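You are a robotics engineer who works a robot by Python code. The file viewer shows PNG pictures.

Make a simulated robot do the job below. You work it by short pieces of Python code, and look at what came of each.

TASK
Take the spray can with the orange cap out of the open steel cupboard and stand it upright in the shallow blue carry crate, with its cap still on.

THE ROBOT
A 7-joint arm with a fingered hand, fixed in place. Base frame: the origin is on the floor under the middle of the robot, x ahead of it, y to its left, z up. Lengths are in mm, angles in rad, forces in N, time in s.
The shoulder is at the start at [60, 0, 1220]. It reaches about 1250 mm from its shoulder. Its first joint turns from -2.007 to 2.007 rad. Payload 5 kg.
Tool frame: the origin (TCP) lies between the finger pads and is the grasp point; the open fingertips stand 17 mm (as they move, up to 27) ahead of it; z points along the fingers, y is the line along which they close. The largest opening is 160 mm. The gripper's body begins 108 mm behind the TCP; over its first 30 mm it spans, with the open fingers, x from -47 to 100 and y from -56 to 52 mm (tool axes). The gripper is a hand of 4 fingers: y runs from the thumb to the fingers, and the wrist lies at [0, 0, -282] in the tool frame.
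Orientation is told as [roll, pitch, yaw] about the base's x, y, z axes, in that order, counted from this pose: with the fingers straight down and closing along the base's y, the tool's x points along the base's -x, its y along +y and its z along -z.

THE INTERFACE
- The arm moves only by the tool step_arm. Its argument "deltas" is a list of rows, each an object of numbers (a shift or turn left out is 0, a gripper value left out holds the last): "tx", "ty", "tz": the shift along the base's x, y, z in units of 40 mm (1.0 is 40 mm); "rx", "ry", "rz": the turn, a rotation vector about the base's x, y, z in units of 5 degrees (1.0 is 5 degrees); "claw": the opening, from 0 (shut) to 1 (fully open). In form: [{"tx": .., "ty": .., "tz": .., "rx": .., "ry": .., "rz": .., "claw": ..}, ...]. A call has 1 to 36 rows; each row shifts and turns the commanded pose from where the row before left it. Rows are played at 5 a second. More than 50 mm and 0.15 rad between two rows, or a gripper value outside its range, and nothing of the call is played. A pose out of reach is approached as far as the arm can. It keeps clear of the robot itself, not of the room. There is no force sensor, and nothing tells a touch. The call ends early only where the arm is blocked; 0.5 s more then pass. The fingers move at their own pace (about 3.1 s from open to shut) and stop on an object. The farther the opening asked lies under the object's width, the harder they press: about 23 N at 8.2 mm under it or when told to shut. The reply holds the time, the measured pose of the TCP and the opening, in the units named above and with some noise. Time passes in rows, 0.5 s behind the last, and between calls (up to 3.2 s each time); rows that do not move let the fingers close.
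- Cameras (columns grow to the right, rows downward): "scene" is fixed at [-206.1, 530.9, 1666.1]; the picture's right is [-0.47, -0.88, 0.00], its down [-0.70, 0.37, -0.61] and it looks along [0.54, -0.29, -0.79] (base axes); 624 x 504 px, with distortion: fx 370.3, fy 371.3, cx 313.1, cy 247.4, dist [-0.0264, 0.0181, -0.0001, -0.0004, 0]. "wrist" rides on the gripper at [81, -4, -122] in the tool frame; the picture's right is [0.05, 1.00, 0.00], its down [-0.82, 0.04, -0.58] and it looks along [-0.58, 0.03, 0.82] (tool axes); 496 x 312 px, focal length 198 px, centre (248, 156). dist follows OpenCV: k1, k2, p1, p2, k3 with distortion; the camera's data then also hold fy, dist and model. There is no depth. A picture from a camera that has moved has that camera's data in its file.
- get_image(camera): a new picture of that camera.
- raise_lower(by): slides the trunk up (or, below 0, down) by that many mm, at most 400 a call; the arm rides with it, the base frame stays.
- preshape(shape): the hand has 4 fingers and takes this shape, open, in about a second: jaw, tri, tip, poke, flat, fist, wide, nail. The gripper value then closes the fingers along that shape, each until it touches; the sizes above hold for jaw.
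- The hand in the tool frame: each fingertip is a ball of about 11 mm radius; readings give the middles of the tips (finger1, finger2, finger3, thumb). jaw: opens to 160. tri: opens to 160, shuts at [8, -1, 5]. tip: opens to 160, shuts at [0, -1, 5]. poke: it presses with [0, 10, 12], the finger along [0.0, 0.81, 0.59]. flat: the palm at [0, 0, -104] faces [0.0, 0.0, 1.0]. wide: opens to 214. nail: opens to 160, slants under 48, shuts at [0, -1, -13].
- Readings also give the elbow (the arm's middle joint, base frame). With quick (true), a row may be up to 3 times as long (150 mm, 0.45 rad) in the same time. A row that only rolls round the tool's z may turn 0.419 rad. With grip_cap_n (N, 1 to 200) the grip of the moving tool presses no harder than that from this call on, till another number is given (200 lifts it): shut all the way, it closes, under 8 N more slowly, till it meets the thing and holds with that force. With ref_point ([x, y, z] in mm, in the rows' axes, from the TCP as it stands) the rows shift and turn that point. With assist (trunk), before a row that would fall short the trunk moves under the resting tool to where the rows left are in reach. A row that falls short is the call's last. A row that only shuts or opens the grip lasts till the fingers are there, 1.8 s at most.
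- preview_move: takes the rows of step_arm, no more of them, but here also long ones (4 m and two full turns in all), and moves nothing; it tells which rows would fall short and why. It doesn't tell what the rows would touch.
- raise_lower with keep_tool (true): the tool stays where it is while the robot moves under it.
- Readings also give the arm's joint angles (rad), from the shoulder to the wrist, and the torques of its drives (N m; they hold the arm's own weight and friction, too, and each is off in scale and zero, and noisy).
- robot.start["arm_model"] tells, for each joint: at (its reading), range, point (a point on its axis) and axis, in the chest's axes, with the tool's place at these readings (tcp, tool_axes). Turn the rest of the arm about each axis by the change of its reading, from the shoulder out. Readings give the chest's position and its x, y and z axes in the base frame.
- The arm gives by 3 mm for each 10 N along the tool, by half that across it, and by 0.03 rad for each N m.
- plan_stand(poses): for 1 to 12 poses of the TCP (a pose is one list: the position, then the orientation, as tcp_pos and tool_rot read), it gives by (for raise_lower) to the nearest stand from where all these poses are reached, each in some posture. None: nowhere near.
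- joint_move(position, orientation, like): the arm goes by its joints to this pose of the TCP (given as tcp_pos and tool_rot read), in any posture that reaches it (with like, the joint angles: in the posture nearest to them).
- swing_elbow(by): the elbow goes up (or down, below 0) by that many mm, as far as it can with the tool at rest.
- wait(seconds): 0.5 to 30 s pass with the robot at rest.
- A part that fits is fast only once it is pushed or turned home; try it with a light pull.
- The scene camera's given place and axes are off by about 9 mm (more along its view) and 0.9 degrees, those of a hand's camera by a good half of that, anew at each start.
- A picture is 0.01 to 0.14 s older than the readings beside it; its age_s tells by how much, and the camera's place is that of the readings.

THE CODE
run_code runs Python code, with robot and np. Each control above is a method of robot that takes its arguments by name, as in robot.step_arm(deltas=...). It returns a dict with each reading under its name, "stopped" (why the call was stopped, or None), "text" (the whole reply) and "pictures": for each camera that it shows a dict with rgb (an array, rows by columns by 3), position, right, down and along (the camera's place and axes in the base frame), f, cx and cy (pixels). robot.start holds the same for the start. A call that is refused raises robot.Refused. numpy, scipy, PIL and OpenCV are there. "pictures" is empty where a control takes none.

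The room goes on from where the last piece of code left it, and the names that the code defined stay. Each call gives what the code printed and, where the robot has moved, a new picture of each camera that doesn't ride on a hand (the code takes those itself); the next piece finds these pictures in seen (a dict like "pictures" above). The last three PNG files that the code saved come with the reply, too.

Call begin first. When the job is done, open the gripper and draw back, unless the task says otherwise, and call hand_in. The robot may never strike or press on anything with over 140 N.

Request:
begin()

```text
The code runs in /workdir/runs/start0.
time_s: 0.0
tcp_pos: [418.2, 146.0, 1204.0]
tool_rot: [0.001, 0.0, -0.001]
gripper_width: 159.8
shape: jaw
fingertips: [[30.1, 90.4, 7.2], [0.1, 89.8, 6.5], [-30.0, 90.5, 7.5], [0.4, -92.2, 3.5]]
joint angles: [-0.099, -0.115, 0.269, 2.309, 0.037, 0.944, -1.225]
joint torques: [0.05, -11.31, -0.57, -13.43, 0.08, 0.02, -0.08]
elbow: [42.1, 11.1, 1719.0]
trunk travel left (down, up): [-575.0, 415.0]
chest position: [-0.5, 1.3, 1219.2]
chest axes: [[1.0, -0.0004, 0.0], [0.0004, 1.0, -0.0001], [0.0, 0.0001, 1.0]]
at 0 s; pictures: scene
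```

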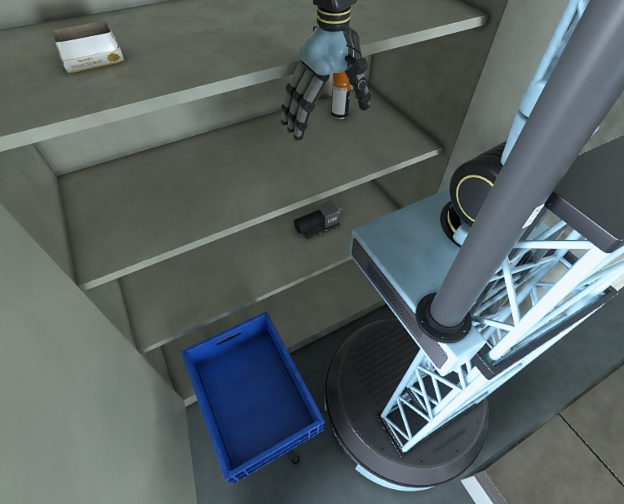

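```python
import json, cv2
from PIL import Image
s=robot.start
print({k:v for k,v in s.items() if k not in('pictures','text')})
for k,p in s['pictures'].items():
    print(k,{a:b for a,b in p.items() if a!='rgb'})
def save(rgb,name,sc=2,box=None):
    im=Image.fromarray(rgb)
    if box: im=im.crop(box)
    im=im.resize((int(im.width*sc),int(im.height*sc)),Image.BICUBIC); im.save(name)
save(s['pictures']['scene']['rgb'],'scene0.png',2)
w=robot.get_image(camera='wrist')
print(w.keys())
p=w['pictures']['wrist']; print({a:b for a,b in p.items() if a!='rgb'})
save(p['rgb'],'wrist0.png',2)
```

```text
{'stopped': None, 'time_s': 0.0, 'tcp_pos': [418.2, 146.0, 1204.0], 'tool_rot': [0.001, 0.0, -0.001], 'gripper_width': 159.8, 'shape': 'jaw', 'fingertips': [[30.1, 90.4, 7.2], [0.1, 89.8, 6.5], [-30.0, 90.5, 7.5], [0.4, -92.2, 3.5]], 'joint angles': [-0.099, -0.115, 0.269, 2.309, 0.037, 0.944, -1.225], 'joint torques': [0.05, -11.31, -0.57, -13.43, 0.08, 0.02, -0.08], 'elbow': [42.1, 11.1, 1719.0], 'trunk travel left (down, up)': [-575.0, 415.0], 'chest position': [-0.5, 1.3, 1219.2], 'chest axes': [[1.0, -0.0004, 0.0], [0.0004, 1.0, -0.0001], [0.0, 0.0001, 1.0]], 'arm_model': {'at': [-0.09948, -0.11554, 0.26826, 2.30977, 0.03683, 0.94352, -1.22609], 'range': [[-1.95477, 1.95477], [-0.31416, 2.70526], [-2.56563, 2.56563], [0.03491, 2.56563], [-2.86234, 2.86234], [-2.00713, 2.00713], [-3.00197, 3.00197]], 'point': [[60.0, -0.1, -99.9], [60.0, -0.1, 0.1], [42.8, -1.9, 148.8], [42.7, 9.6, 500.7], [178.4, 59.9, 449.2], [417.3, 145.5, 265.3], [417.3, 145.5, 195.3]], 'axis': [[0.0, 0.0001, -1.0], [-0.0994, 0.995, 0.0001], [-0.1148, -0.0116, 0.9933], [-0.3578, 0.9333, -0.0305], [0.7623, 0.2731, -0.5868], [-0.3377, 0.9413, -0.0006], [0.0005, -0.0005, -1.0]], 'slides': [False, False, False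, False, False, False, False], 'tcp': [417.4, 145.3, -16.4], 'tool_axes': [[-1.0, 0.0003, -0.0005], [0.0003, 1.0, -0.0005], [0.0005, -0.0005, -1.0]]}}
scene {'position': array([-206.1,  530.9, 1666.1]), 'right': array([-0.4714, -0.8819,  0.    ]), 'down': array([-0.6975,  0.3729, -0.6119]), 'along': array([ 0.5396, -0.2885, -0.7909]), 'f': 370.3, 'cx': 313.1, 'cy': 247.4, 'fy': 371.3, 'dist': array([-0.0264,  0.0181, -0.0001, -0.0004,  0.    ]), 'model': 'radial', 'age_s': 0.042}
wrist {'position': array([ 334.3,  140. , 1327.2]), 'right': array([-4.940e-02,  9.988e-01, -1.000e-04]), 'down': array([0.8154, 0.0404, 0.5776]), 'along': array([ 0.5769,  0.0285, -0.8164]), 'f': 198.0, 'cx': 248.0, 'cy': 156.0, 'age_s': 0.041}
dict_keys(['stopped', 'text', 'taken', 'pictures'])
{'position': array([ 334.3,  140. , 1327.2]), 'right': array([-4.940e-02,  9.988e-01, -1.000e-04]), 'down': array([0.8154, 0.0404, 0.5776]), 'along': array([ 0.5769,  0.0285, -0.8164]), 'f': 198.0, 'cx': 248.0, 'cy': 156.0, 'age_s': 0.041}
at 0 s; pictures: scene0.png, wrist0.png
```

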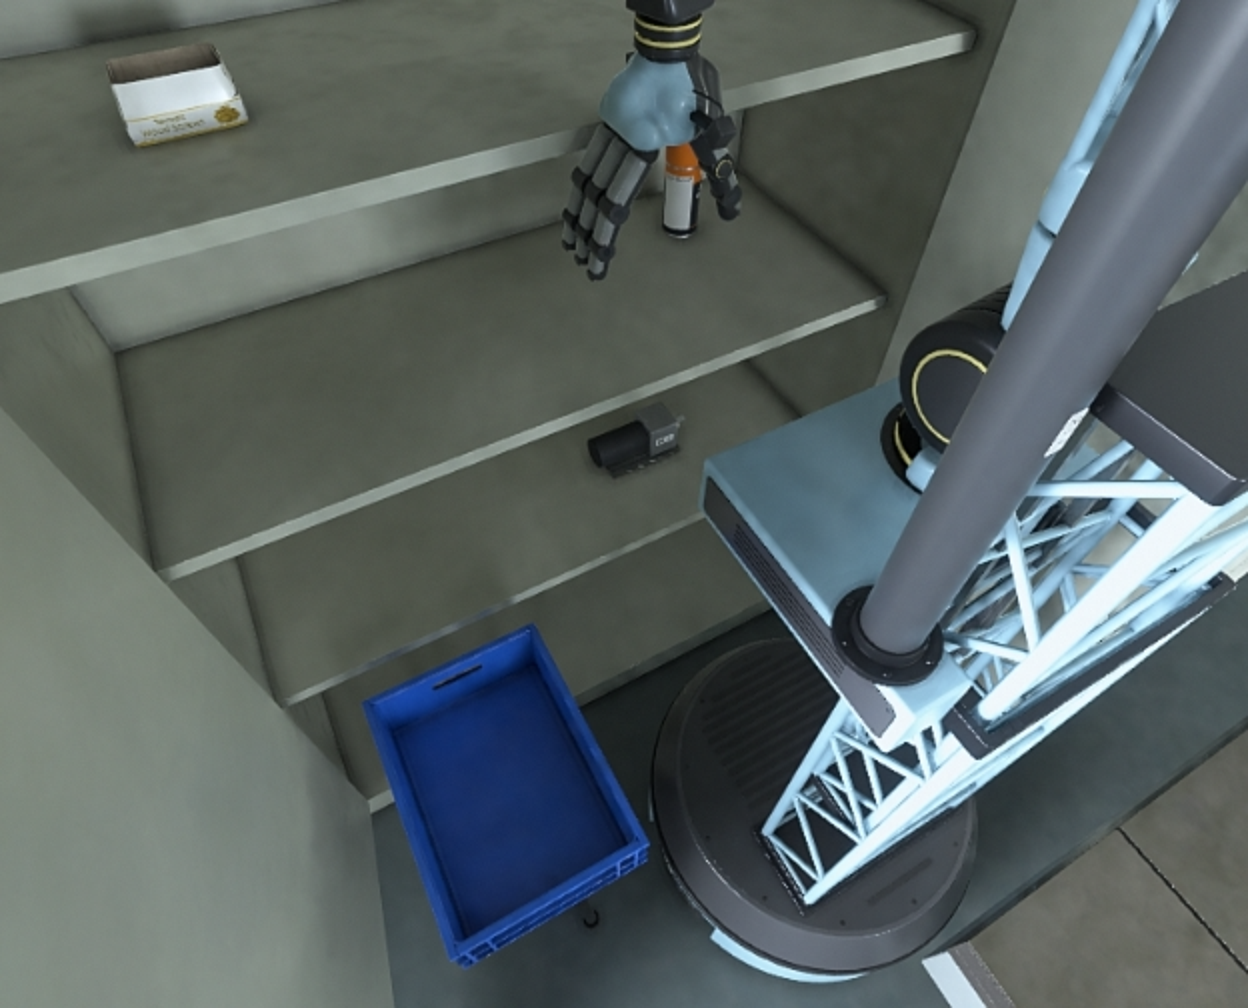

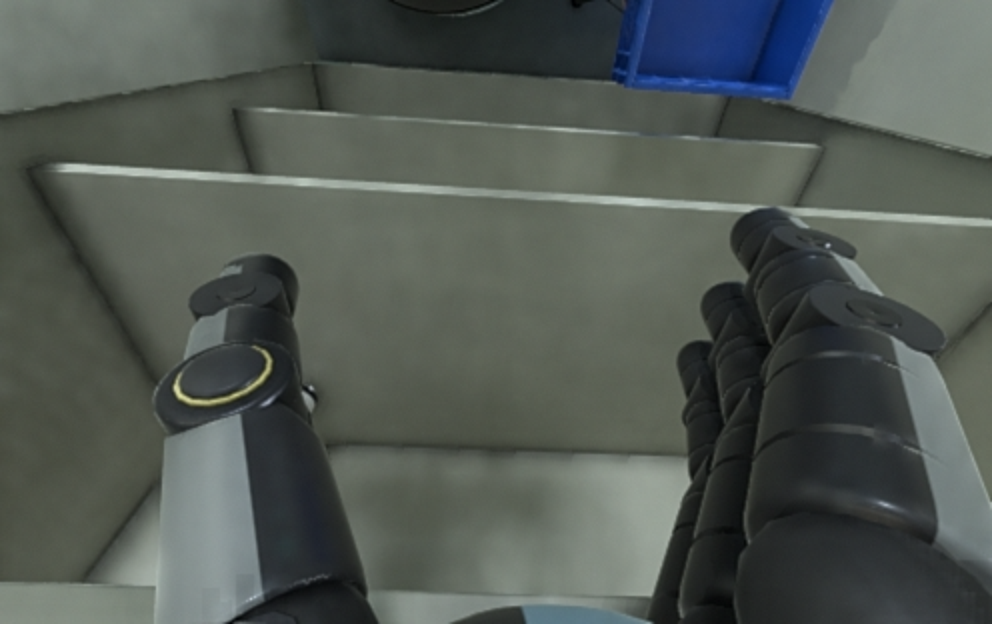

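```python
from scipy.spatial.transform import Rotation as Rot
np.set_printoptions(precision=1,suppress=True)
def ray(p,u,v):
    if 'dist' in p and p.get('dist') is not None:
        K=np.array([[p['f'],0,p['cx']],[0,p.get('fy',p['f']),p['cy']],[0,0,1.]])
        x,y=cv2.undistortPoints(np.array([[[u,v]]],float),K,np.array(p['dist'],float))[0,0]
    else:
        x=(u-p['cx'])/p['f']; y=(v-p['cy'])/p['f']
    d=np.array(p['along'])+x*np.array(p['right'])+y*np.array(p['down'])
    return np.array(p['position'],float),d/np.linalg.norm(d)
def proj(p,X):
    X=np.atleast_2d(X)-p['position']
    c=np.stack([X@p['right'],X@p['down'],X@p['along']],1)
    x=c[:,0]/c[:,2];y=c[:,1]/c[:,2]
    if p.get('dist') is not None:
        k=p['dist'];r2=x*x+y*y;m=1+k[0]*r2+k[1]*r2*r2
        x,y=x*m+2*k[2]*x*y+k[3]*(r2+2*x*x),y*m+k[2]*(r2+2*y*y)+2*k[3]*x*y
    return np.stack([p['cx']+p['f']*x,p['cy']+p.get('fy',p['f'])*y],1)
def tri(*obs):
    A=np.zeros((3,3));b=np.zeros(3);R=[ray(*o) for o in obs]
    for o,d in R:
        M=np.eye(3)-np.outer(d,d);A+=M;b+=M@o
    X=np.linalg.solve(A,b)
    return X,[round(float(np.linalg.norm(np.cross(X-o,d))),1) for o,d in R]
def onpl(p,u,v,ax,val):
    o,d=ray(p,u,v);return o+d*(val-o[ax])/d[ax]
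S0=s['pictures']['scene'];W0=p
print('mid shelf right corner',tri((S0,886/2,298/2),(W0,30/2,168/2)))
print('low shelf left corner',tri((S0,283/2,700/2),(W0,822/2,148/2)))
print('bottom left corner',tri((S0,370/2,800/2),(W0,728/2,97/2)))
print('crate far right',tri((S0,532/2,625/2),(W0,614/2,78/2)))
print('crate far left',tri((S0,362/2,703/2),(W0,793/2,97/2)))
print('mid shelf back right',tri((S0,742/2,178/2),(W0,190/2,445/2)))
print('can base',tri((S0,680/2,232/2),(W0,305/2,398/2)))
save(S0['rgb'],'a.png',6,(290,40,400,140))
save(S0['rgb'],'b.png',4,(160,290,360,504))
```

```text
mid shelf right corner (array([ 468.7, -316.9,  913.9]), [7.2, 7.2])
low shelf left corner (array([493.7, 811. , 477.4]), [0.5, 0.5])
bottom left corner (array([447.2, 805.1,  43.2]), [9.1, 9.1])
crate far right (array([404. , 372.9, 491.8]), [18.4, 18.4])
crate far left (array([406.2, 688.4, 510.1]), [2.3, 2.3])
mid shelf back right (array([ 662.1, -132.5, 1081.7]), [13.3, 13.3])
can base (array([ 913.8, -191. ,  812.6]), [0.1, 0.1])
at 0 s; pictures: a.png, b.png
```

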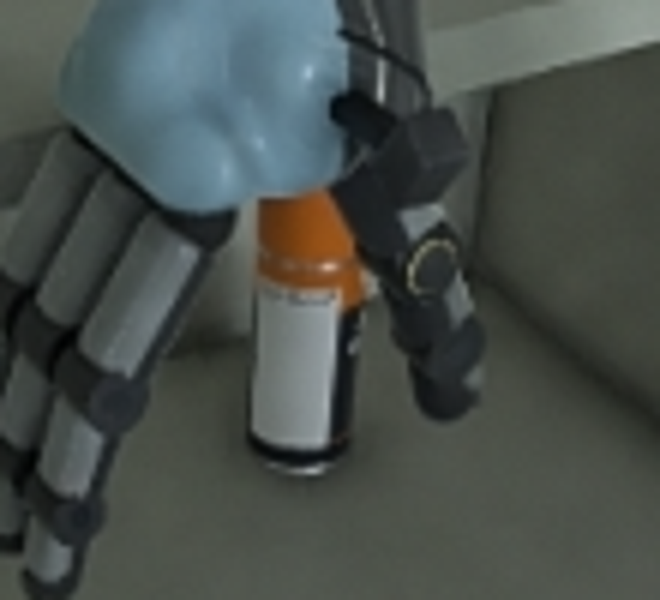

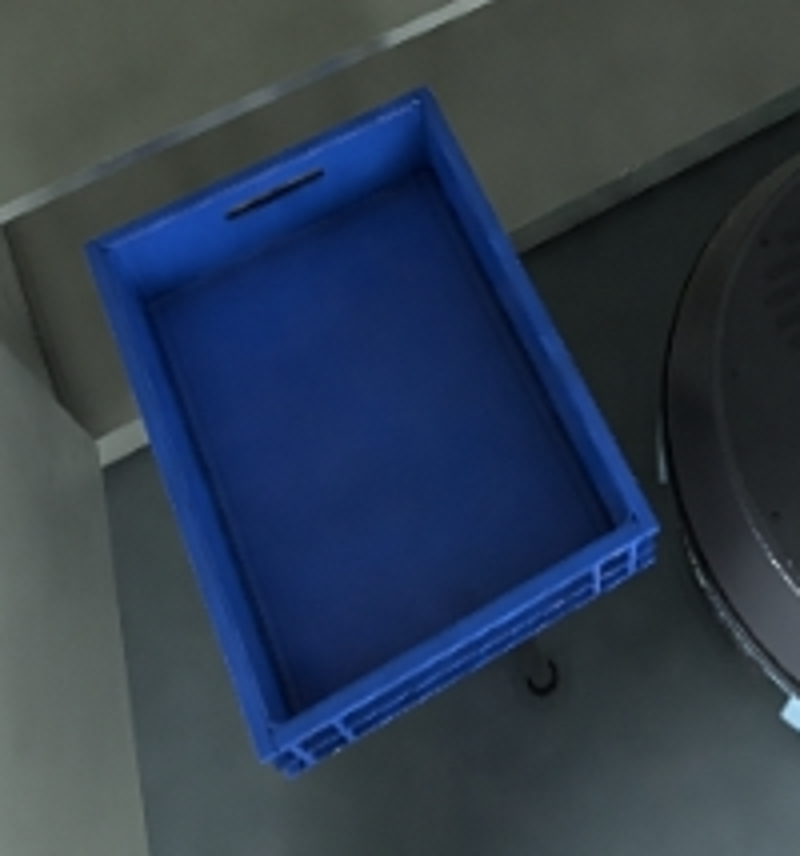

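```python
def plane(p,a,b):
    o,d1=ray(p,*a);_,d2=ray(p,*b);n=np.cross(d1,d2);n/=np.linalg.norm(n);return n,n@o
def line(pl1,pl2,ys=(-300,0,300,700)):
    for y in ys:
        A=np.array([pl1[0],pl2[0],[0,1,0]]);print('  ',np.linalg.solve(A,[pl1[1],pl2[1],y]))
h=lambda u,v:(u/2,v/2)
print('mid front top'); line(plane(S0,h(160,571),h(884,295)),plane(W0,h(45,172),h(980,224)))
print('low front top'); line(plane(S0,h(283,699),h(700,514)),plane(W0,h(240,112),h(820,148)))
print('mid back'); line(plane(S0,h(118,352),h(560,205)),plane(W0,h(330,445),h(685,455)))
print('top front'); line(plane(S0,h(0,273),h(970,31)),plane(W0,h(0,582),h(640,596)))
print('top front lower'); line(plane(S0,h(0,303),h(970,48)),plane(W0,h(0,582),h(640,596)))
for x in (480,500,520): print(x,onpl(S0,0,273/2,0,x),onpl(S0,485,31/2,0,x),onpl(S0,0,303/2,0,x),onpl(S0,485,48/2,0,x), onpl(S0,80,571/2,0,x),onpl(S0,442,295/2,0,x))
```

```text
mid front top
   [ 475.9 -300.   908.7]
   [479.7   0.  903.7]
   [483.6 300.  898.6]
   [488.7 700.  891.9]
low front top
   [ 482.8 -300.   493.9]
   [485.8   0.  489.9]
   [488.9 300.  485.9]
   [492.9 700.  480.5]
mid back
   [  74.9 -300.  1514. ]
   [ 286.5    0.  1361.8]
   [ 498.1  300.  1209.6]
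   [ 780.2  700.  1006.7]
top front
   [ 619.  -300.  1226.3]
   [ 624.8    0.  1224.7]
   [ 630.6  300.  1223.1]
   [ 638.3  700.  1220.9]
top front lower
   [ 495.9 -300.  1269.7]
   [ 496.2    0.  1270. ]
   [ 496.6  300.  1270.3]
   [ 497.1  700.  1270.7]
480 [ 480.   740.1 1304.7] [ 480.  -317.1 1299.6] [ 480.   754.7 1280.4] [ 480.  -327.4 1278.6] [480.  807.7 901.3] [ 480.  -319.1  904.1]
500 [ 500.   746.2 1294.2] [ 500.  -341.8 1289. ] [ 500.   761.2 1269.1] [ 500.  -352.5 1267.3] [500.  815.8 879.1] [ 500.  -343.9  881.9]
520 [ 520.   752.3 1283.7] [ 520.  -366.5 1278.3] [ 520.   767.7 1257.9] [ 520.  -377.5 1256. ] [520.  823.8 856.8] [ 520.  -368.7  859.7]
at 0 s; pictures: none, as the robot has not moved
```

```python
R0=np.array([[-1,0,0],[0,1,0],[0,0,-1.]])
def Rof(rpy): return Rot.from_euler('xyz',rpy).as_matrix()@R0
def rpyof(R): return Rot.from_matrix(R@R0.T).as_euler('xyz')
last=dict(s)
def show(r):
    global last
    last=r
    for k in ('stopped','time_s','tcp_pos','tool_rot','gripper_width','joint angles','joint torques','elbow','chest position'):
        print(k,r.get(k),end='; ')
    print()
def rows_to(P,R=None,step=30,astep=0.1,P0=None,Rs=None,claw=None):
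    P0=np.array(last['tcp_pos']) if P0 is None else np.array(P0,float)
    Rs=Rof(last['tool_rot']) if Rs is None else Rs
    d=np.array(P,float)-P0
    rv=np.zeros(3) if R is None else Rot.from_matrix(R@Rs.T).as_rotvec()
    n=int(max(1,np.ceil(np.linalg.norm(d)/step),np.ceil(np.linalg.norm(rv)/astep)))
    row=dict(zip(('tx','ty','tz','rx','ry','rz'),[float(v) for v in list(d/n/40)+list(np.degrees(rv)/n/5)]))
    if claw is not None: row['claw']=claw
    return [dict(row) for _ in range(n)]
def go(P,R=None,**k):
    rows=rows_to(P,R,**k)
    for i in range(0,len(rows),36):
        r=robot.step_arm(deltas=rows[i:i+36]); show(r)
        if r['stopped']: print(r['text']);break
    return r
def wpic(name=None,sc=2):
    p=robot.get_image(camera='wrist')['pictures']['wrist']
    if name: save(p['rgb'],name,sc)
    return p
def spic(name=None,sc=2,box=None):
    p=robot.get_image(camera='scene')['pictures']['scene']
    if name: save(p['rgb'],name,sc,box)
    return p
print(onpl(S0,340,115,2,900))
for z in (1050,1100,1120): print(onpl(S0,352,232,2,z),onpl(S0,448,372,2,z))
print(robot.preview_move(deltas=rows_to([385,146,1204])+rows_to([385,-60,1170],P0=[385,146,1204]))['text'])
```

```text
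[ 804.7 -120.3  900. ]
[ 211.6  211.7 1050. ] [-125.   230.8 1050. ]
[ 177.7  237.6 1100. ] [-131.5  255.2 1100. ]
[ 164.1  247.9 1120. ] [-134.2  264.9 1120. ]
every row is in reach
fingertips at the last pose, as now bent (base frame): [[354.0, 30.0, 1162.0], [384.0, 30.0, 1162.0], [414.0, 30.0, 1162.0], [384.0, -152.0, 1165.0]]
at 0 s; pictures: scene
```

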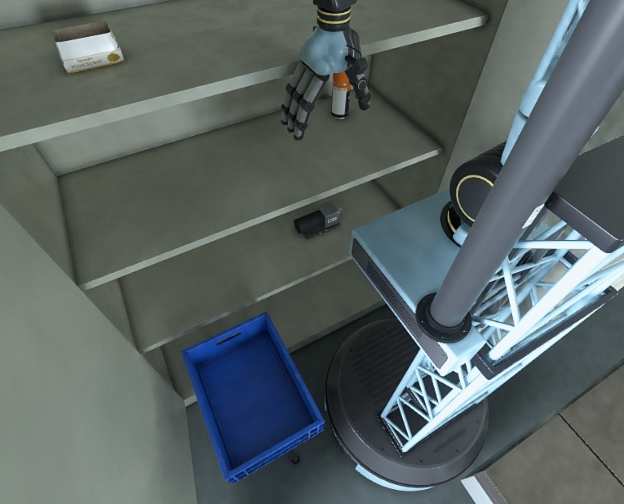

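```python
go([385,146,1204]); go([385,-80,1150])
W1=wpic('w1.png'); S1=spic('s1.png',6,(290,40,400,140))
```

```text
stopped None; time_s 0.9; tcp_pos [384.8, 146.5, 1203.1]; tool_rot [-0.001, -0.002, -0.001]; gripper_width 159.8; joint angles [-0.115, -0.183, 0.276, 2.368, 0.059, 0.948, -1.218]; joint torques [-0.08, -8.72, -0.89, -13.67, 0.14, 0.11, -0.08]; elbow [10.0, 7.0, 1716.7]; chest position [-0.0, 1.4, 1219.2]; 
stopped None; time_s 3.0; tcp_pos [385.2, -81.8, 1150.5]; tool_rot [0.004, 0.0, -0.001]; gripper_width 159.8; joint angles [0.094, -0.143, -0.145, 2.477, -0.023, 0.806, -1.792]; joint torques [-0.58, -9.37, 0.62, -12.16, 0.15, -0.07, -0.13]; elbow [28.8, -5.0, 1720.2]; chest position [-0.5, 1.3, 1219.2];
at 3 s; pictures: scene, w1.png, s1.png
```

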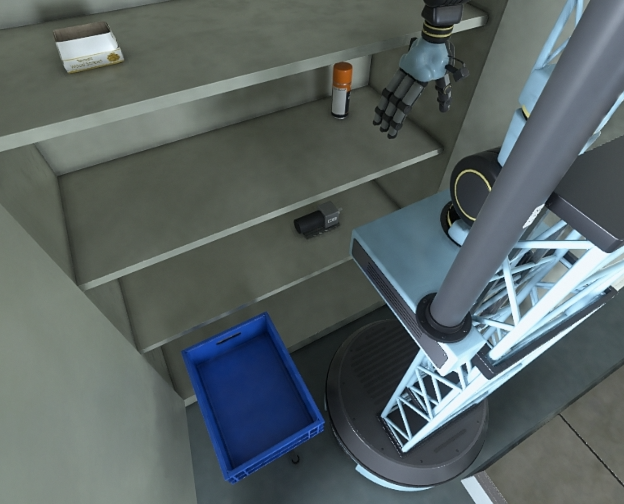

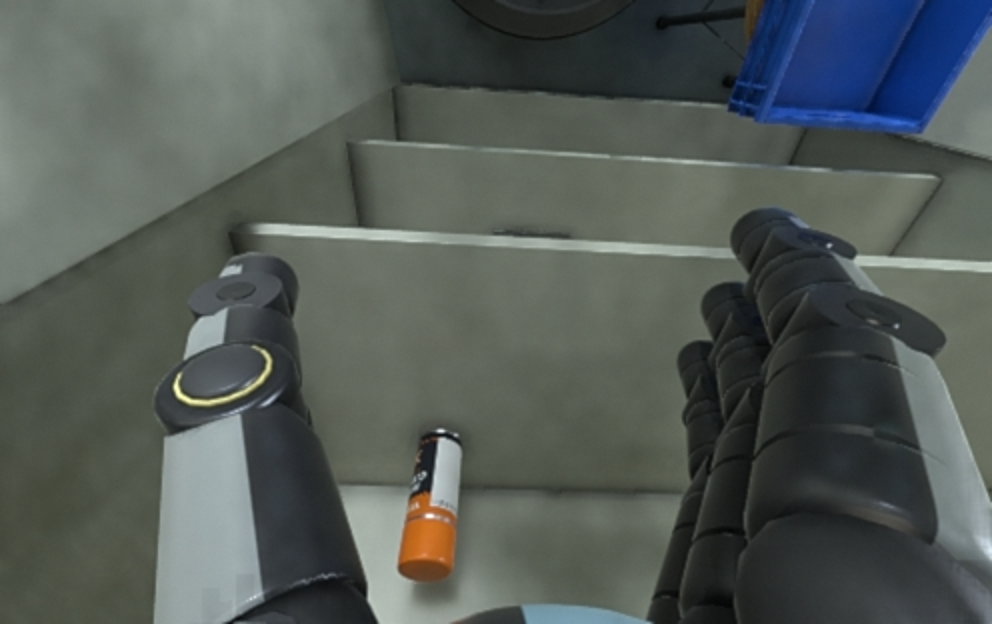

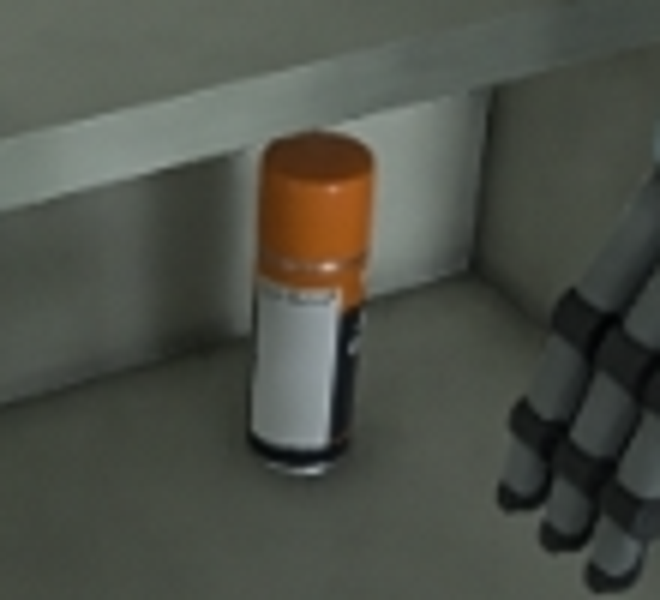

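```python
save(W1['rgb'],'a.png',8,(180,200,250,300))
sc=lambda u,v:(290+u/6-0.5,40+v/6-0.5)
h=lambda u,v:(u/2-0.5,v/2-0.5)
print('cap top',tri((S1,*sc(318,157)),(W1,*h(426,569))))
print('base',tri((S1,*sc(299,447)),(W1,*h(441,442))))
print('mid corner',tri((W0,*h(30,168)),(W1,*h(231,229)),(S0,*h(886,297))))
print('low corner R',tri((W0,*h(235,110)),(W1,*h(347,143))))
print('low corner L',tri((W0,*h(823,147)),(W1,*h(941,178)),(S0,*h(283,700))))
print('crate far left',tri((S0,*h(362,703)),(W0,*h(793,97)),(W1,*h(921,133))))
print('crate far right',tri((S0,*h(532,625)),(W0,*h(628,87)),(W1,*h(758,121))))
save(W1['rgb'],'b.png',5,(320,0,496,90))
```

```text
cap top (array([ 848.2, -145.8, 1055.5]), [0.4, 0.4])
base (array([ 853.3, -148.7,  867. ]), [1.1, 1.1])
mid corner (array([ 473.8, -330.2,  907.4]), [4.5, 7.4, 11.7])
low corner R (array([ 481.2, -353.9,  487.4]), [2.3, 2.3])
low corner L (array([491.6, 809.5, 479.8]), [2.2, 0.6, 2.8])
crate far left (array([408.1, 688.6, 506.4]), [4.8, 5.1, 1.7])
crate far right (array([406.1, 384.5, 507.4]), [6.9, 5.5, 1.5])
at 3 s; pictures: a.png, b.png
```

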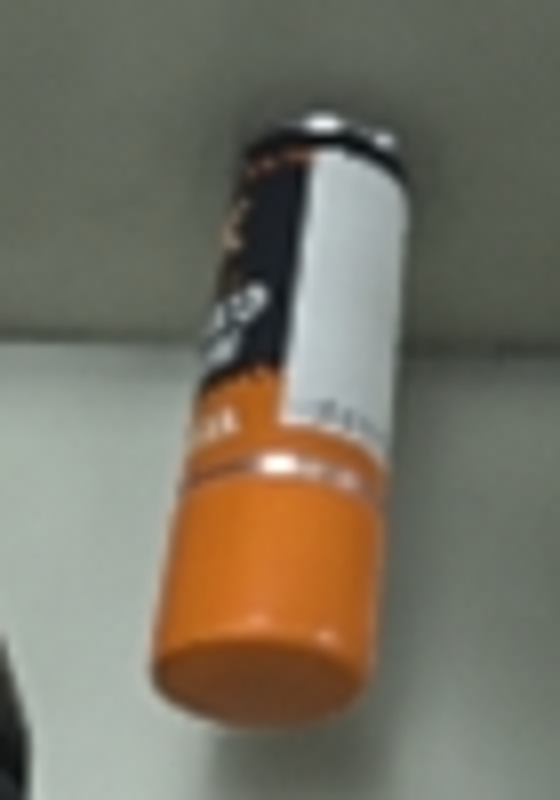

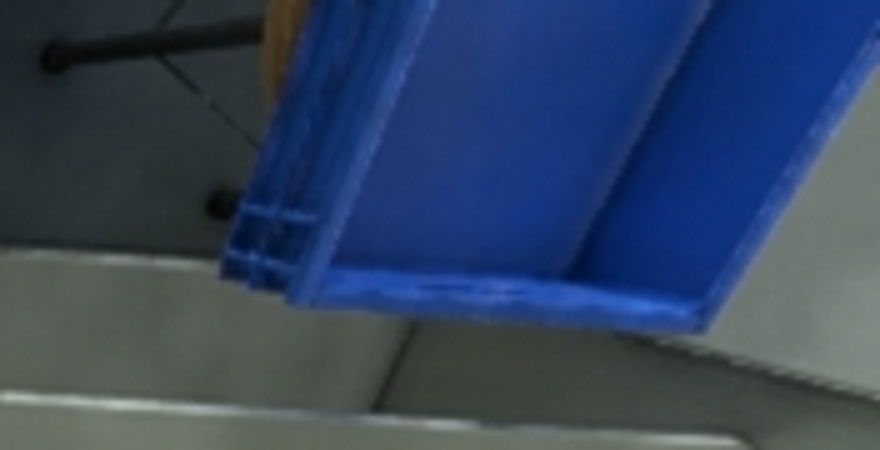

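```python
AM=s['arm_model']
def fk(q,chest):
    T=np.eye(4);pts=[]
    for i in range(7):
        a=np.array(AM['axis'][i]);a/=np.linalg.norm(a);pt=np.array(AM['point'][i])
        pts.append((T@np.r_[pt,1])[:3]+chest)
        R=Rot.from_rotvec(a*(q[i]-AM['at'][i])).as_matrix()
        M=np.eye(4);M[:3,:3]=R;M[:3,3]=pt-R@pt;T=T@M
    return (T@np.r_[AM['tcp'],1])[:3]+chest,T[:3,:3]@np.array(AM['tool_axes']).T,np.array(pts)
print(fk(last['joint angles'],np.array(last['chest position'])))
go([375,250,1170]); go([250,500,1100])
W2=wpic('w2.png')
```

```text
(array([ 384.2,  -80.8, 1150. ]), array([[-1.,  0.,  0.],
       [ 0.,  1.,  0.],
       [-0.,  0., -1.]]), array([[  59.5,    1.2, 1119.3],
       [  59.5,    1.2, 1219.3],
       [  38.2,    3.1, 1367.5],
       [  30.2,   -2.4, 1719.4],
       [ 163. ,  -33.1, 1648.6],
       [ 383.8,  -81.9, 1431.7],
       [ 383.9,  -81.6, 1361.7]]))
stopped None; time_s 5.9; tcp_pos [374.5, 251.6, 1168.4]; tool_rot [-0.005, -0.001, -0.001]; gripper_width 159.8; joint angles [-0.267, -0.033, 0.403, 2.318, 0.012, 0.857, -0.908]; joint torques [-0.13, -12.61, -0.17, -12.93, 0.05, -0.08, -0.04]; elbow [77.2, 20.0, 1719.2]; chest position [-0.4, 1.3, 1219.2]; 
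stopped None; time_s 8.3; tcp_pos [249.7, 498.2, 1101.2]; tool_rot [-0.005, -0.003, -0.001]; gripper_width 159.8; joint angles [-0.691, 0.342, 0.606, 2.084, -0.274, 0.796, -0.106]; joint torques [-0.33, -23.35, 3.84, -11.74, 0.1, -0.05, -0.09]; elbow [198.3, 147.4, 1678.5]; chest position [-0.4, 1.2, 1219.0];
at 8 s; pictures: scene, w2.png
```

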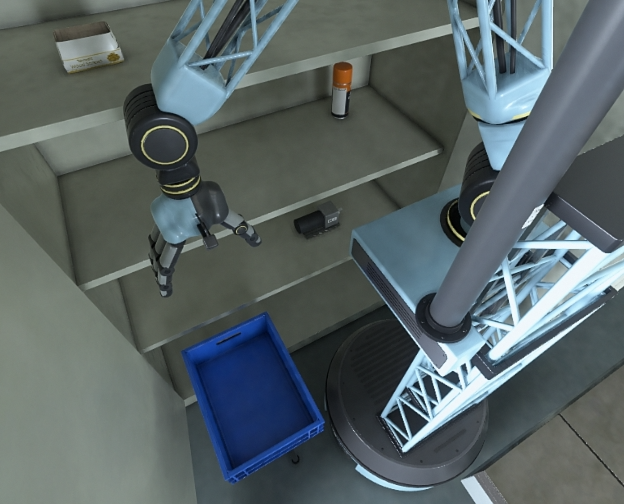

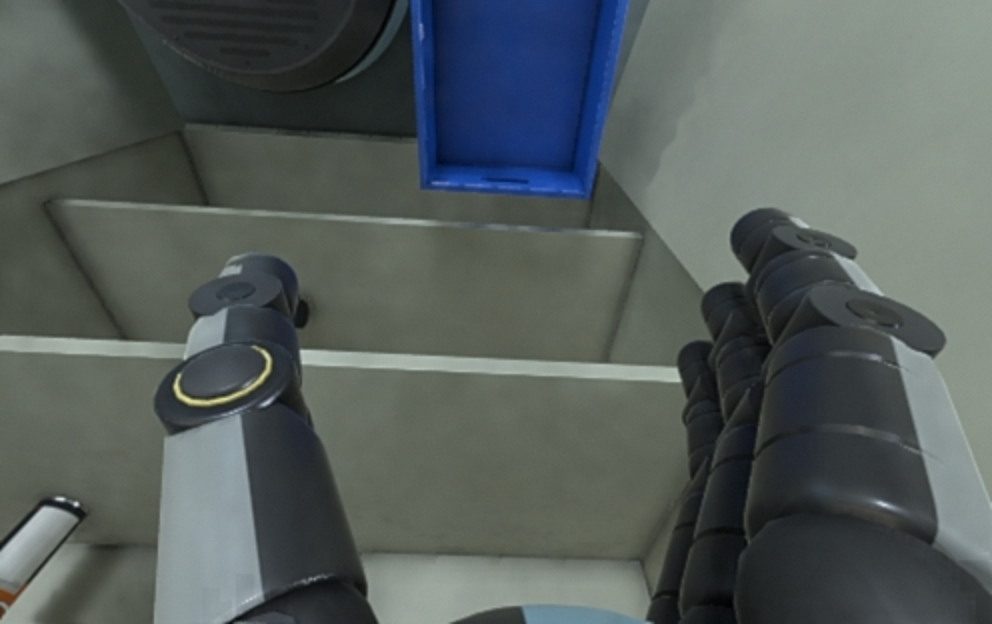

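```python
r=robot.raise_lower(by=-350); show(r)
go([150,480,750])
W3=wpic('w3.png')
go([200,580,720],Rof([0,0,-np.pi/2]))
W4=wpic('w4.png')
```

```text
stopped None; time_s 10.2; tcp_pos [248.9, 499.4, 994.2]; tool_rot [-0.003, 0.001, -0.002]; gripper_width 159.8; joint angles [-0.688, 0.34, 0.606, 2.087, -0.271, 0.791, -0.11]; joint torques [-0.85, -23.18, 3.43, -11.89, 0.01, -0.14, -0.1]; elbow [199.4, 147.8, 1570.3]; chest position [1.5, 1.0, 1110.7]; 
stopped None; time_s 12.4; tcp_pos [152.5, 478.3, 747.0]; tool_rot [-0.003, 0.001, -0.002]; gripper_width 159.8; joint angles [-1.178, 0.698, 0.232, 2.246, -0.618, 0.26, 0.391]; joint torques [-1.0, -30.8, 2.42, -4.73, -0.03, -0.17, -0.06]; elbow [187.5, 330.1, 1467.1]; chest position [1.6, 0.6, 1110.7]; 
stopped None; time_s 16.2; tcp_pos [199.2, 582.5, 721.7]; tool_rot [0.003, -0.001, -1.568]; gripper_width 159.8; joint angles [-1.363, 0.824, -0.031, 1.957, 0.054, 0.363, 1.288]; joint torques [-0.23, -36.94, 0.0, -6.76, -0.03, -0.14, -0.15]; elbow [142.9, 383.6, 1421.5]; chest position [1.5, 0.9, 1110.7];
at 16 s; pictures: scene, w3.png, w4.png
```

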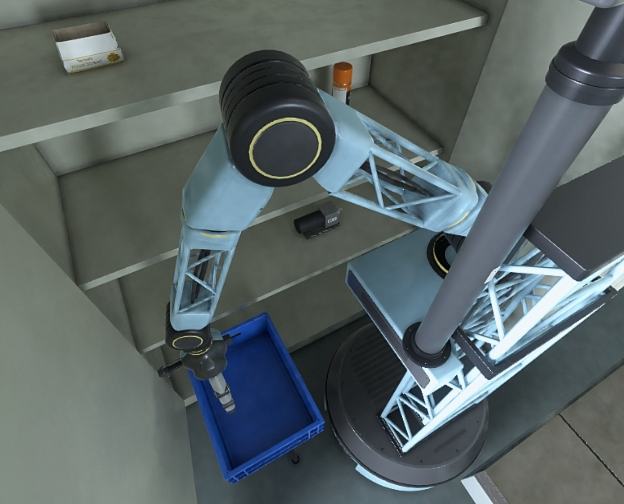

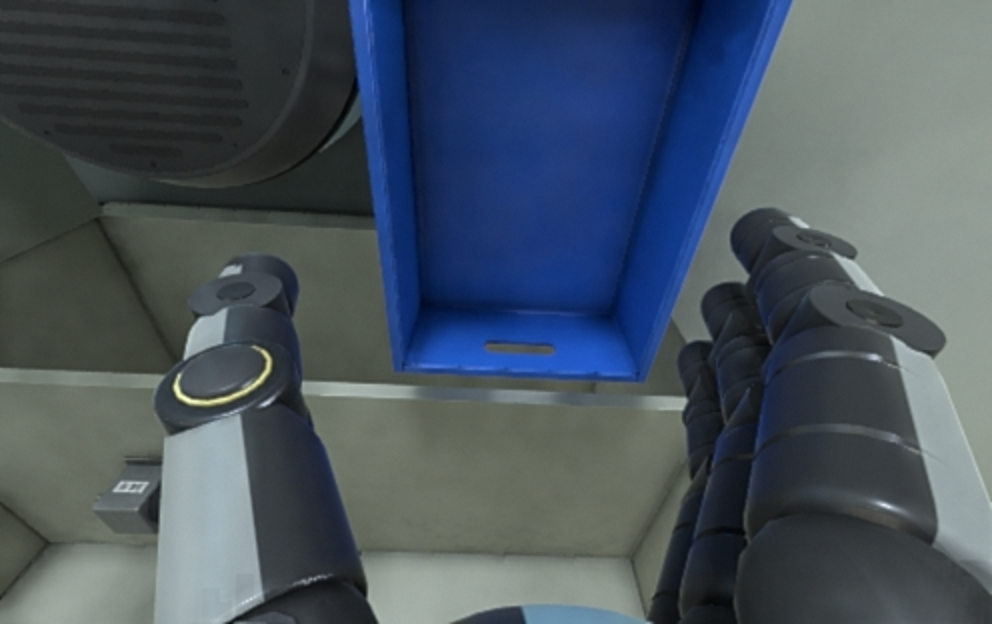

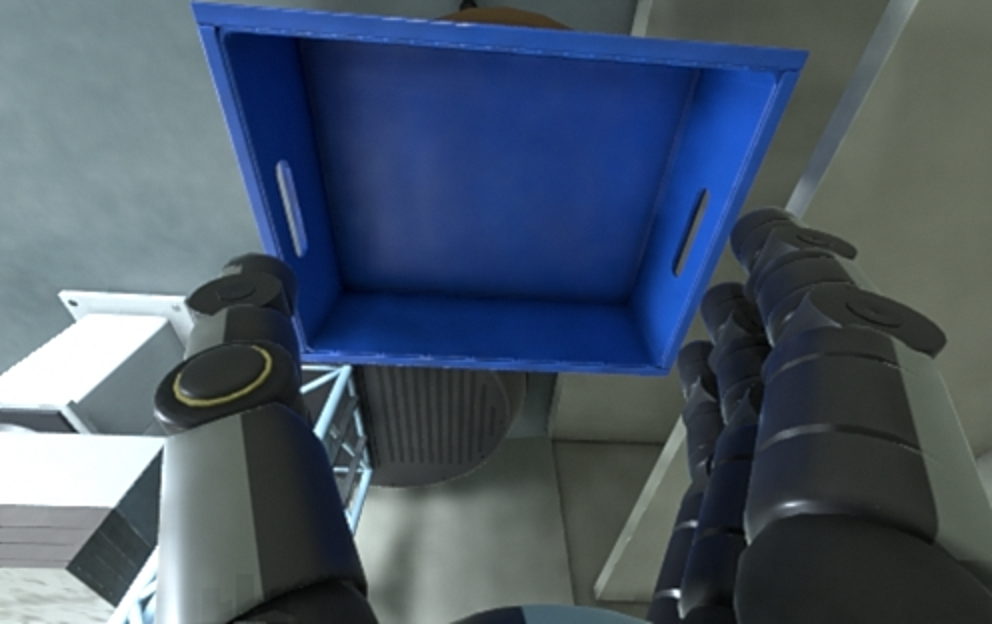

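```python
print(r['text']); print(last['text'])
print('rim far right',tri((W2,*h(420,189)),(W3,*h(394,371)),(W4,*h(669,375)),(W1,*h(758,121))))
print('rim far left',tri((W2,*h(589,198)),(W3,*h(645,381)),(W4,*h(809,52)),(W1,*h(921,133))))
print('floor far right',tri((W2,*h(438,164)),(W3,*h(422,307)),(W4,*h(629,304))))
print('floor far right',tri((S0,160+430/4,290+168/4),(W3,*h(422,307)),(W4,*h(629,304))))
print('floor far left',tri((W2,*h(573,170)),(W3,*h(611,315)),(S0,160+143/4,290+303/4)))
print('rim near left',tri((W4,*h(192,2)),(S0,160+262/4,290+762/4)))
for uv in [(192,2),(809,52),(669,375),(298,362)]: print(onpl(W4,*h(*uv),2,507))
for z in (380,390,400): print(onpl(W4,*h(343,288),2,z),onpl(W4,*h(629,304),2,z))
```

```text
time_s: 10.2
tcp_pos: [248.9, 499.4, 994.2]
tool_rot: [-0.003, 0.001, -0.002]
gripper_width: 159.8
shape: jaw
fingertips: [[29.9, 89.1, 5.5], [-0.2, 90.0, 5.7], [-29.7, 90.1, 6.7], [0.4, -92.2, 3.5]]
joint angles: [-0.688, 0.34, 0.606, 2.087, -0.271, 0.791, -0.11]
joint torques: [-0.85, -23.18, 3.43, -11.89, 0.01, -0.14, -0.1]
elbow: [199.4, 147.8, 1570.3]
out of reach, approached as far as the arm can: row 1 (row 1: the arm would meet the robot's body; short by 241.0 mm and 0.0 rad)
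trunk travel left (down, up): [-466.0, 524.0]
chest position: [1.5, 1.0, 1110.7]
chest axes: [[1.0, 0.0, -0.0001], [0.0, 1.0, -0.0004], [0.0001, 0.0004, 1.0]]
time_s: 16.2
tcp_pos: [199.2, 582.5, 721.7]
tool_rot: [0.003, -0.001, -1.568]
gripper_width: 159.8
shape: jaw
fingertips: [[29.9, 89.1, 5.5], [-0.2, 90.0, 5.7], [-29.7, 90.1, 6.7], [0.4, -92.2, 3.5]]
joint angles: [-1.363, 0.824, -0.031, 1.957, 0.054, 0.363, 1.288]
joint torques: [-0.23, -36.94, 0.0, -6.76, -0.03, -0.14, -0.15]
elbow: [142.9, 383.6, 1421.5]
joints allow a turn about the tool's z of: [2.443, -5.236]
trunk travel left (down, up): [-466.0, 524.0]
chest position: [1.5, 0.9, 1110.7]
chest axes: [[1.0, 0.0, -0.0001], [0.0, 1.0, -0.0002], [0.0001, 0.0002, 1.0]]
rim far right (array([400. , 368.5, 530.5]), [1.4, 1.4, 1.0, 1.9])
rim far left (array([403.1, 667.1, 527.4]), [3.0, 3.5, 2.7, 3.4])
floor far right (array([383.2, 385.5, 419. ]), [1.5, 0.8, 1.8])
floor far right (array([371. , 398.6, 439.8]), [7.6, 8.4, 1.2])
floor far left (array([392. , 662.6, 399.5]), [8.0, 6.8, 11.4])
rim near left (array([ -1.5, 675.9, 525.9]), [7.7, 7.7])
[-11.3 668.6 507. ]
[416.9 664.4 507. ]
[414.7 345.6 507. ]
[-16.6 343.2 507. ]
[ -1.5 364.8 380. ] [398.6 359.9 380. ]
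[  2.7 371.3 390. ] [394.2 366.4 390. ]
[  6.9 377.7 400. ] [389.8 372.9 400. ]
at 16 s; pictures: none, as the robot has not moved
```

```python
def Rg(az,p):
    a,p=np.radians(az),np.radians(p)
    z=np.array([np.cos(a)*np.cos(p),np.sin(a)*np.cos(p),-np.sin(p)]);x=np.array([np.cos(a)*np.sin(p),np.sin(a)*np.sin(p),np.cos(p)])
    return np.stack([x,np.cross(z,x),z],1)
def pol(az,rad,z): a=np.radians(az); return np.array([60+rad*np.cos(a),rad*np.sin(a),z])
rows=rows_to(pol(68,610,1000),Rg(68,30))
pv=robot.preview_move(deltas=rows);print(len(rows),pv['text'])
if 'every row is in reach' in pv['text']:
    r=go(pol(68,610,1000),Rg(68,30)); print(r['text'])
```

```text
12 every row is in reach
fingertips at the last pose, as now bent (base frame): [[379.0, 550.0, 1023.0], [373.0, 536.0, 997.0], [368.0, 522.0, 971.0], [204.0, 603.0, 998.0]]
stopped None; time_s 19.2; tcp_pos [288.0, 564.8, 1000.9]; tool_rot [-0.012, 1.046, -1.967]; gripper_width 159.8; joint angles [-1.028, 0.318, 0.169, 2.545, 0.038, -0.763, 1.504]; joint torques [-0.59, -21.88, 1.42, -7.81, -0.01, -1.92, -0.26]; elbow [156.9, 174.5, 1572.9]; chest position [-0.2, 1.0, 1109.8]; 
time_s: 19.2
tcp_pos: [288.0, 564.8, 1000.9]
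tool_rot: [-0.012, 1.046, -1.967]
gripper_width: 159.8
shape: jaw
fingertips: [[29.9, 89.1, 5.5], [-0.2, 90.0, 5.7], [-29.7, 90.1, 6.7], [0.4, -92.2, 3.5]]
joint angles: [-1.028, 0.318, 0.169, 2.545, 0.038, -0.763, 1.504]
joint torques: [-0.59, -21.88, 1.42, -7.81, -0.01, -1.92, -0.26]
elbow: [156.9, 174.5, 1572.9]
joints allow a turn about the tool's z of: [3.316, -1.92]
trunk travel left (down, up): [-466.0, 524.0]
chest position: [-0.2, 1.0, 1109.8]
chest axes: [[1.0, 0.0, 0.0], [0.0, 1.0, -0.0004], [0.0, 0.0004, 1.0]]
at 19 s; pictures: scene
```

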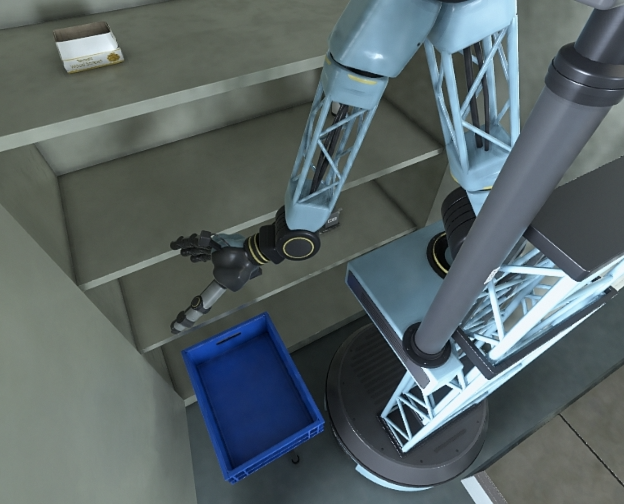

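```python
r=robot.raise_lower(by=-320,keep_tool=True); show(r); print(r['text'])
```

```text
stopped None; time_s 20.2; tcp_pos [287.9, 565.2, 1000.5]; tool_rot [-0.012, 1.047, -1.968]; gripper_width 159.8; joint angles [-1.045, 0.253, 0.15, 2.538, 0.031, -0.695, 1.522]; joint torques [-0.62, -20.32, 0.46, -9.03, -0.02, -2.01, -0.19]; elbow [140.6, 148.0, 1558.0]; chest position [0.2, -0.0, 1085.1]; 
time_s: 20.2
tcp_pos: [287.9, 565.2, 1000.5]
tool_rot: [-0.012, 1.047, -1.968]
gripper_width: 159.8
shape: jaw
fingertips: [[29.9, 89.1, 5.5], [-0.2, 90.0, 5.7], [-29.7, 90.1, 6.7], [0.4, -92.2, 3.5]]
joint angles: [-1.045, 0.253, 0.15, 2.538, 0.031, -0.695, 1.522]
joint torques: [-0.62, -20.32, 0.46, -9.03, -0.02, -2.01, -0.19]
elbow: [140.6, 148.0, 1558.0]
out of reach, approached as far as the arm can: row 1
trunk travel left (down, up): [-439.0, 551.0]
chest position: [0.2, -0.0, 1085.1]
chest axes: [[1.0, 0.0, 0.0], [0.0, 1.0, -0.0004], [0.0, 0.0004, 1.0]]
at 20 s; pictures: scene
```

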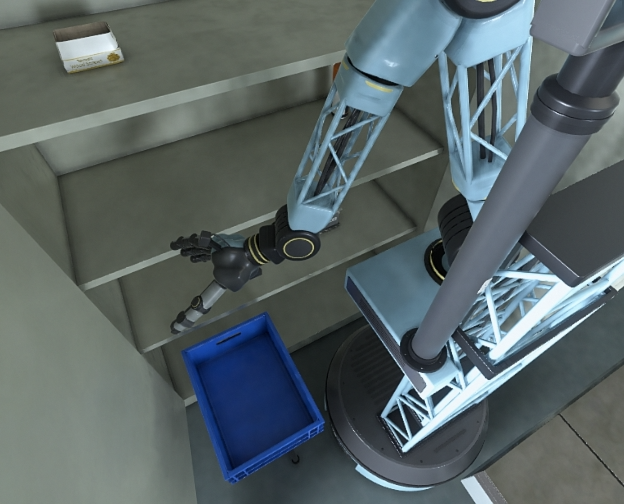

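```python
def pose(P,R): return [float(v) for v in list(P)+list(rpyof(R))]
for ps in ([pose([840,-140,980],Rg(-10,30))],[pose([840,-140,980],Rg(-10,30)),pose([230,570,500],Rg(70,30))],[pose([230,570,500],Rg(70,30))],[pose([600,0,100],Rg(0,60))]):
    try:
        o=robot.plan_stand(poses=ps); print(o['text'])
    except Exception as e: print('ERR',e)
S2=spic('s2.png',3,(330,0,624,504))
```

```text
by: 0.0
by: 0.0
by: 0.0
by: -100.0
at 20 s; pictures: scene, s2.png
```

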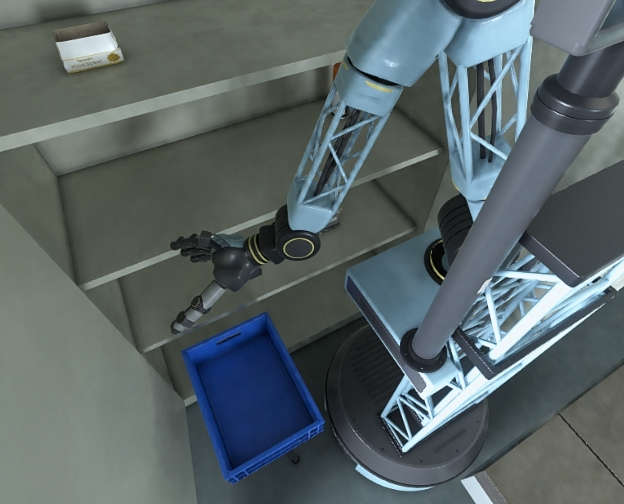

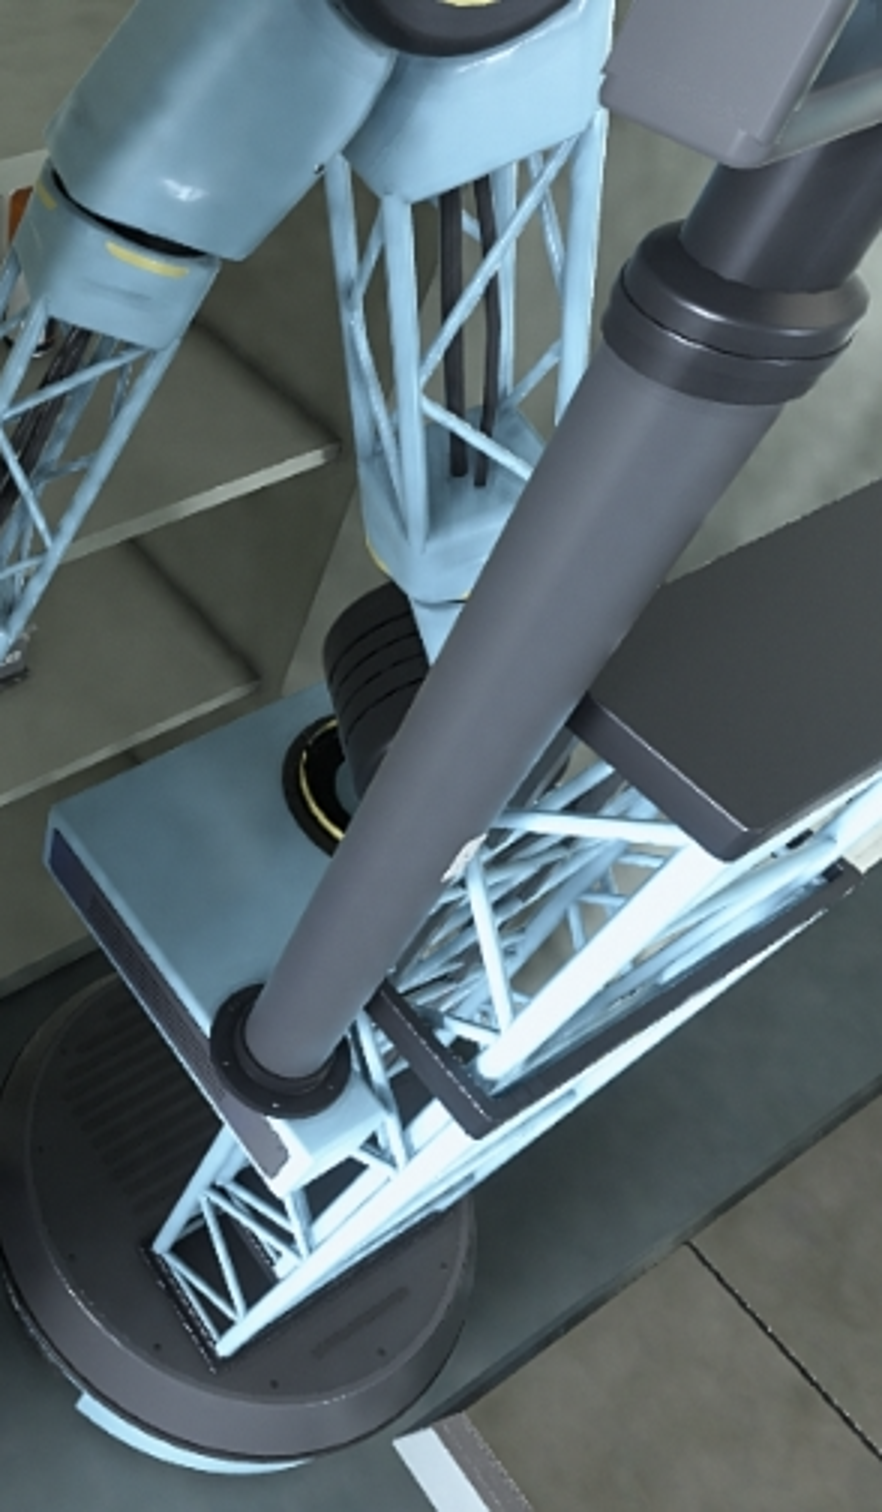

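```python
r=robot.raise_lower(by=-100); print(r['text']); last=r
```

```text
time_s: 22.0
tcp_pos: [287.1, 566.2, 901.0]
tool_rot: [-0.012, 1.047, -1.968]
gripper_width: 159.8
shape: jaw
fingertips: [[29.9, 89.1, 5.5], [-0.2, 90.0, 5.7], [-29.7, 90.1, 6.7], [0.4, -92.2, 3.5]]
joint angles: [-1.044, 0.246, 0.154, 2.536, 0.035, -0.686, 1.522]
joint torques: [-0.44, -20.68, 0.53, -9.04, -0.01, -2.05, -0.2]
elbow: [132.2, 143.9, 1457.9]
trunk travel left (down, up): [-339.0, 651.0]
chest position: [0.2, 0.6, 984.1]
chest axes: [[1.0, 0.0, -0.0001], [0.0, 1.0, -0.0004], [0.0001, 0.0004, 1.0]]
at 22 s; pictures: scene
```

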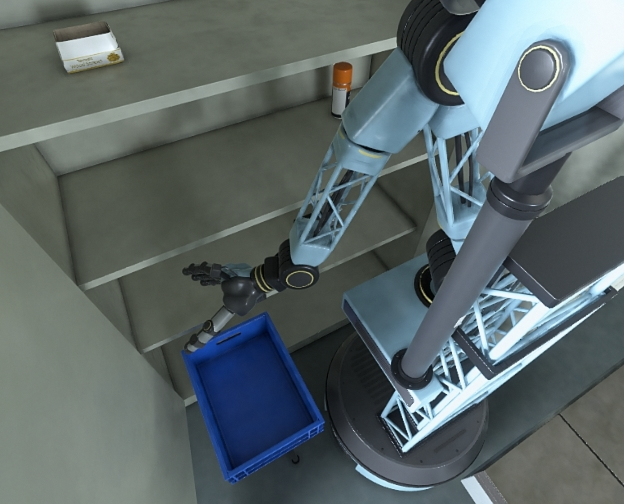

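```python
for i in range(2):
    r=robot.raise_lower(by=-100); show(r); print([l for l in r['text'].split('\n') if 'reach' in l])
rows=rows_to(pol(68,630,1010),Rg(68,30))
pv=robot.preview_move(deltas=rows);print(len(rows),pv['text'])
if 'every row is in reach' in pv['text']:
    r=go(pol(68,630,1010),Rg(68,30))
```

```text
stopped None; time_s 23.8; tcp_pos [288.1, 564.8, 801.1]; tool_rot [-0.012, 1.047, -1.968]; gripper_width 159.8; joint angles [-1.044, 0.248, 0.152, 2.536, 0.033, -0.688, 1.522]; joint torques [-0.73, -20.52, 0.69, -8.62, -0.09, -1.95, -0.16]; elbow [136.2, 145.7, 1357.0]; chest position [-0.0, 0.5, 884.0]; 
[]
stopped None; time_s 25.6; tcp_pos [289.0, 565.5, 701.2]; tool_rot [-0.012, 1.047, -1.968]; gripper_width 159.8; joint angles [-1.044, 0.253, 0.154, 2.538, 0.035, -0.695, 1.52]; joint torques [-0.74, -20.36, 1.0, -8.12, -0.04, -2.06, -0.17]; elbow [141.1, 147.4, 1257.4]; chest position [0.5, 0.5, 785.7]; 
[]
11 every row is in reach
fingertips at the last pose, as now bent (base frame): [[386.0, 569.0, 1033.0], [380.0, 555.0, 1007.0], [375.0, 541.0, 981.0], [211.0, 621.0, 1007.0]]
stopped None; time_s 28.3; tcp_pos [294.7, 584.6, 1009.9]; tool_rot [0.003, 1.044, -1.953]; gripper_width 159.8; joint angles [-1.232, -0.202, -0.035, 2.155, -0.113, 0.145, 1.682]; joint torques [-0.93, -11.97, 0.4, -17.53, 0.02, -1.93, -0.15]; elbow [42.7, -58.1, 1283.8]; chest position [0.6, 0.5, 785.6];
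at 28 s; pictures: scene
```

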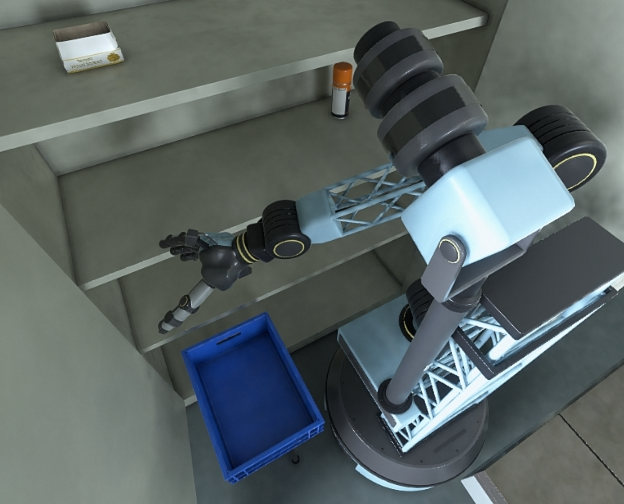

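```python
def arc_rows(a0,a1,r0,r1,z0,z1,p0=30,p1=30,n=None,y0=None,y1=None):
    n=n or int(np.ceil(abs(a1-a0)/2.5))
    y0=a0 if y0 is None else y0; y1=a1 if y1 is None else y1
    P=np.array(last['tcp_pos']);R=Rof(last['tool_rot']);rows=[]
    for t in np.linspace(0,1,n+1)[1:]:
        Pn=pol(a0+(a1-a0)*t,r0+(r1-r0)*t,z0+(z1-z0)*t);Rn=Rg(y0+(y1-y0)*t,p0+(p1-p0)*t)
        rows+=rows_to(Pn,Rn,step=48,astep=0.14,P0=P,Rs=R);P,R=Pn,Rn
    return rows
def play(rows,**k):
    pv=robot.preview_move(deltas=rows)
    if 'every row is in reach' not in pv['text']: print('NOT PLAYED',pv['text']);return None
    r=robot.step_arm(deltas=rows,**k);show(r)
    if r['stopped'] or 'reach' in r['text']: print(r['text'])
    return r
r=play(arc_rows(68,25,630,630,1010,1010))
W5=wpic('w5.png')
```

```text
stopped None; time_s 32.3; tcp_pos [630.9, 265.8, 1009.8]; tool_rot [-0.002, 1.052, -2.702]; gripper_width 159.8; joint angles [-1.107, -0.248, -0.562, 2.159, -0.922, 0.211, 2.424]; joint torques [-0.48, -6.97, 2.43, -17.4, -0.37, -1.22, -0.19]; elbow [39.0, -87.8, 1278.6]; chest position [-0.2, -0.1, 783.8];
at 32 s; pictures: scene, w5.png
```

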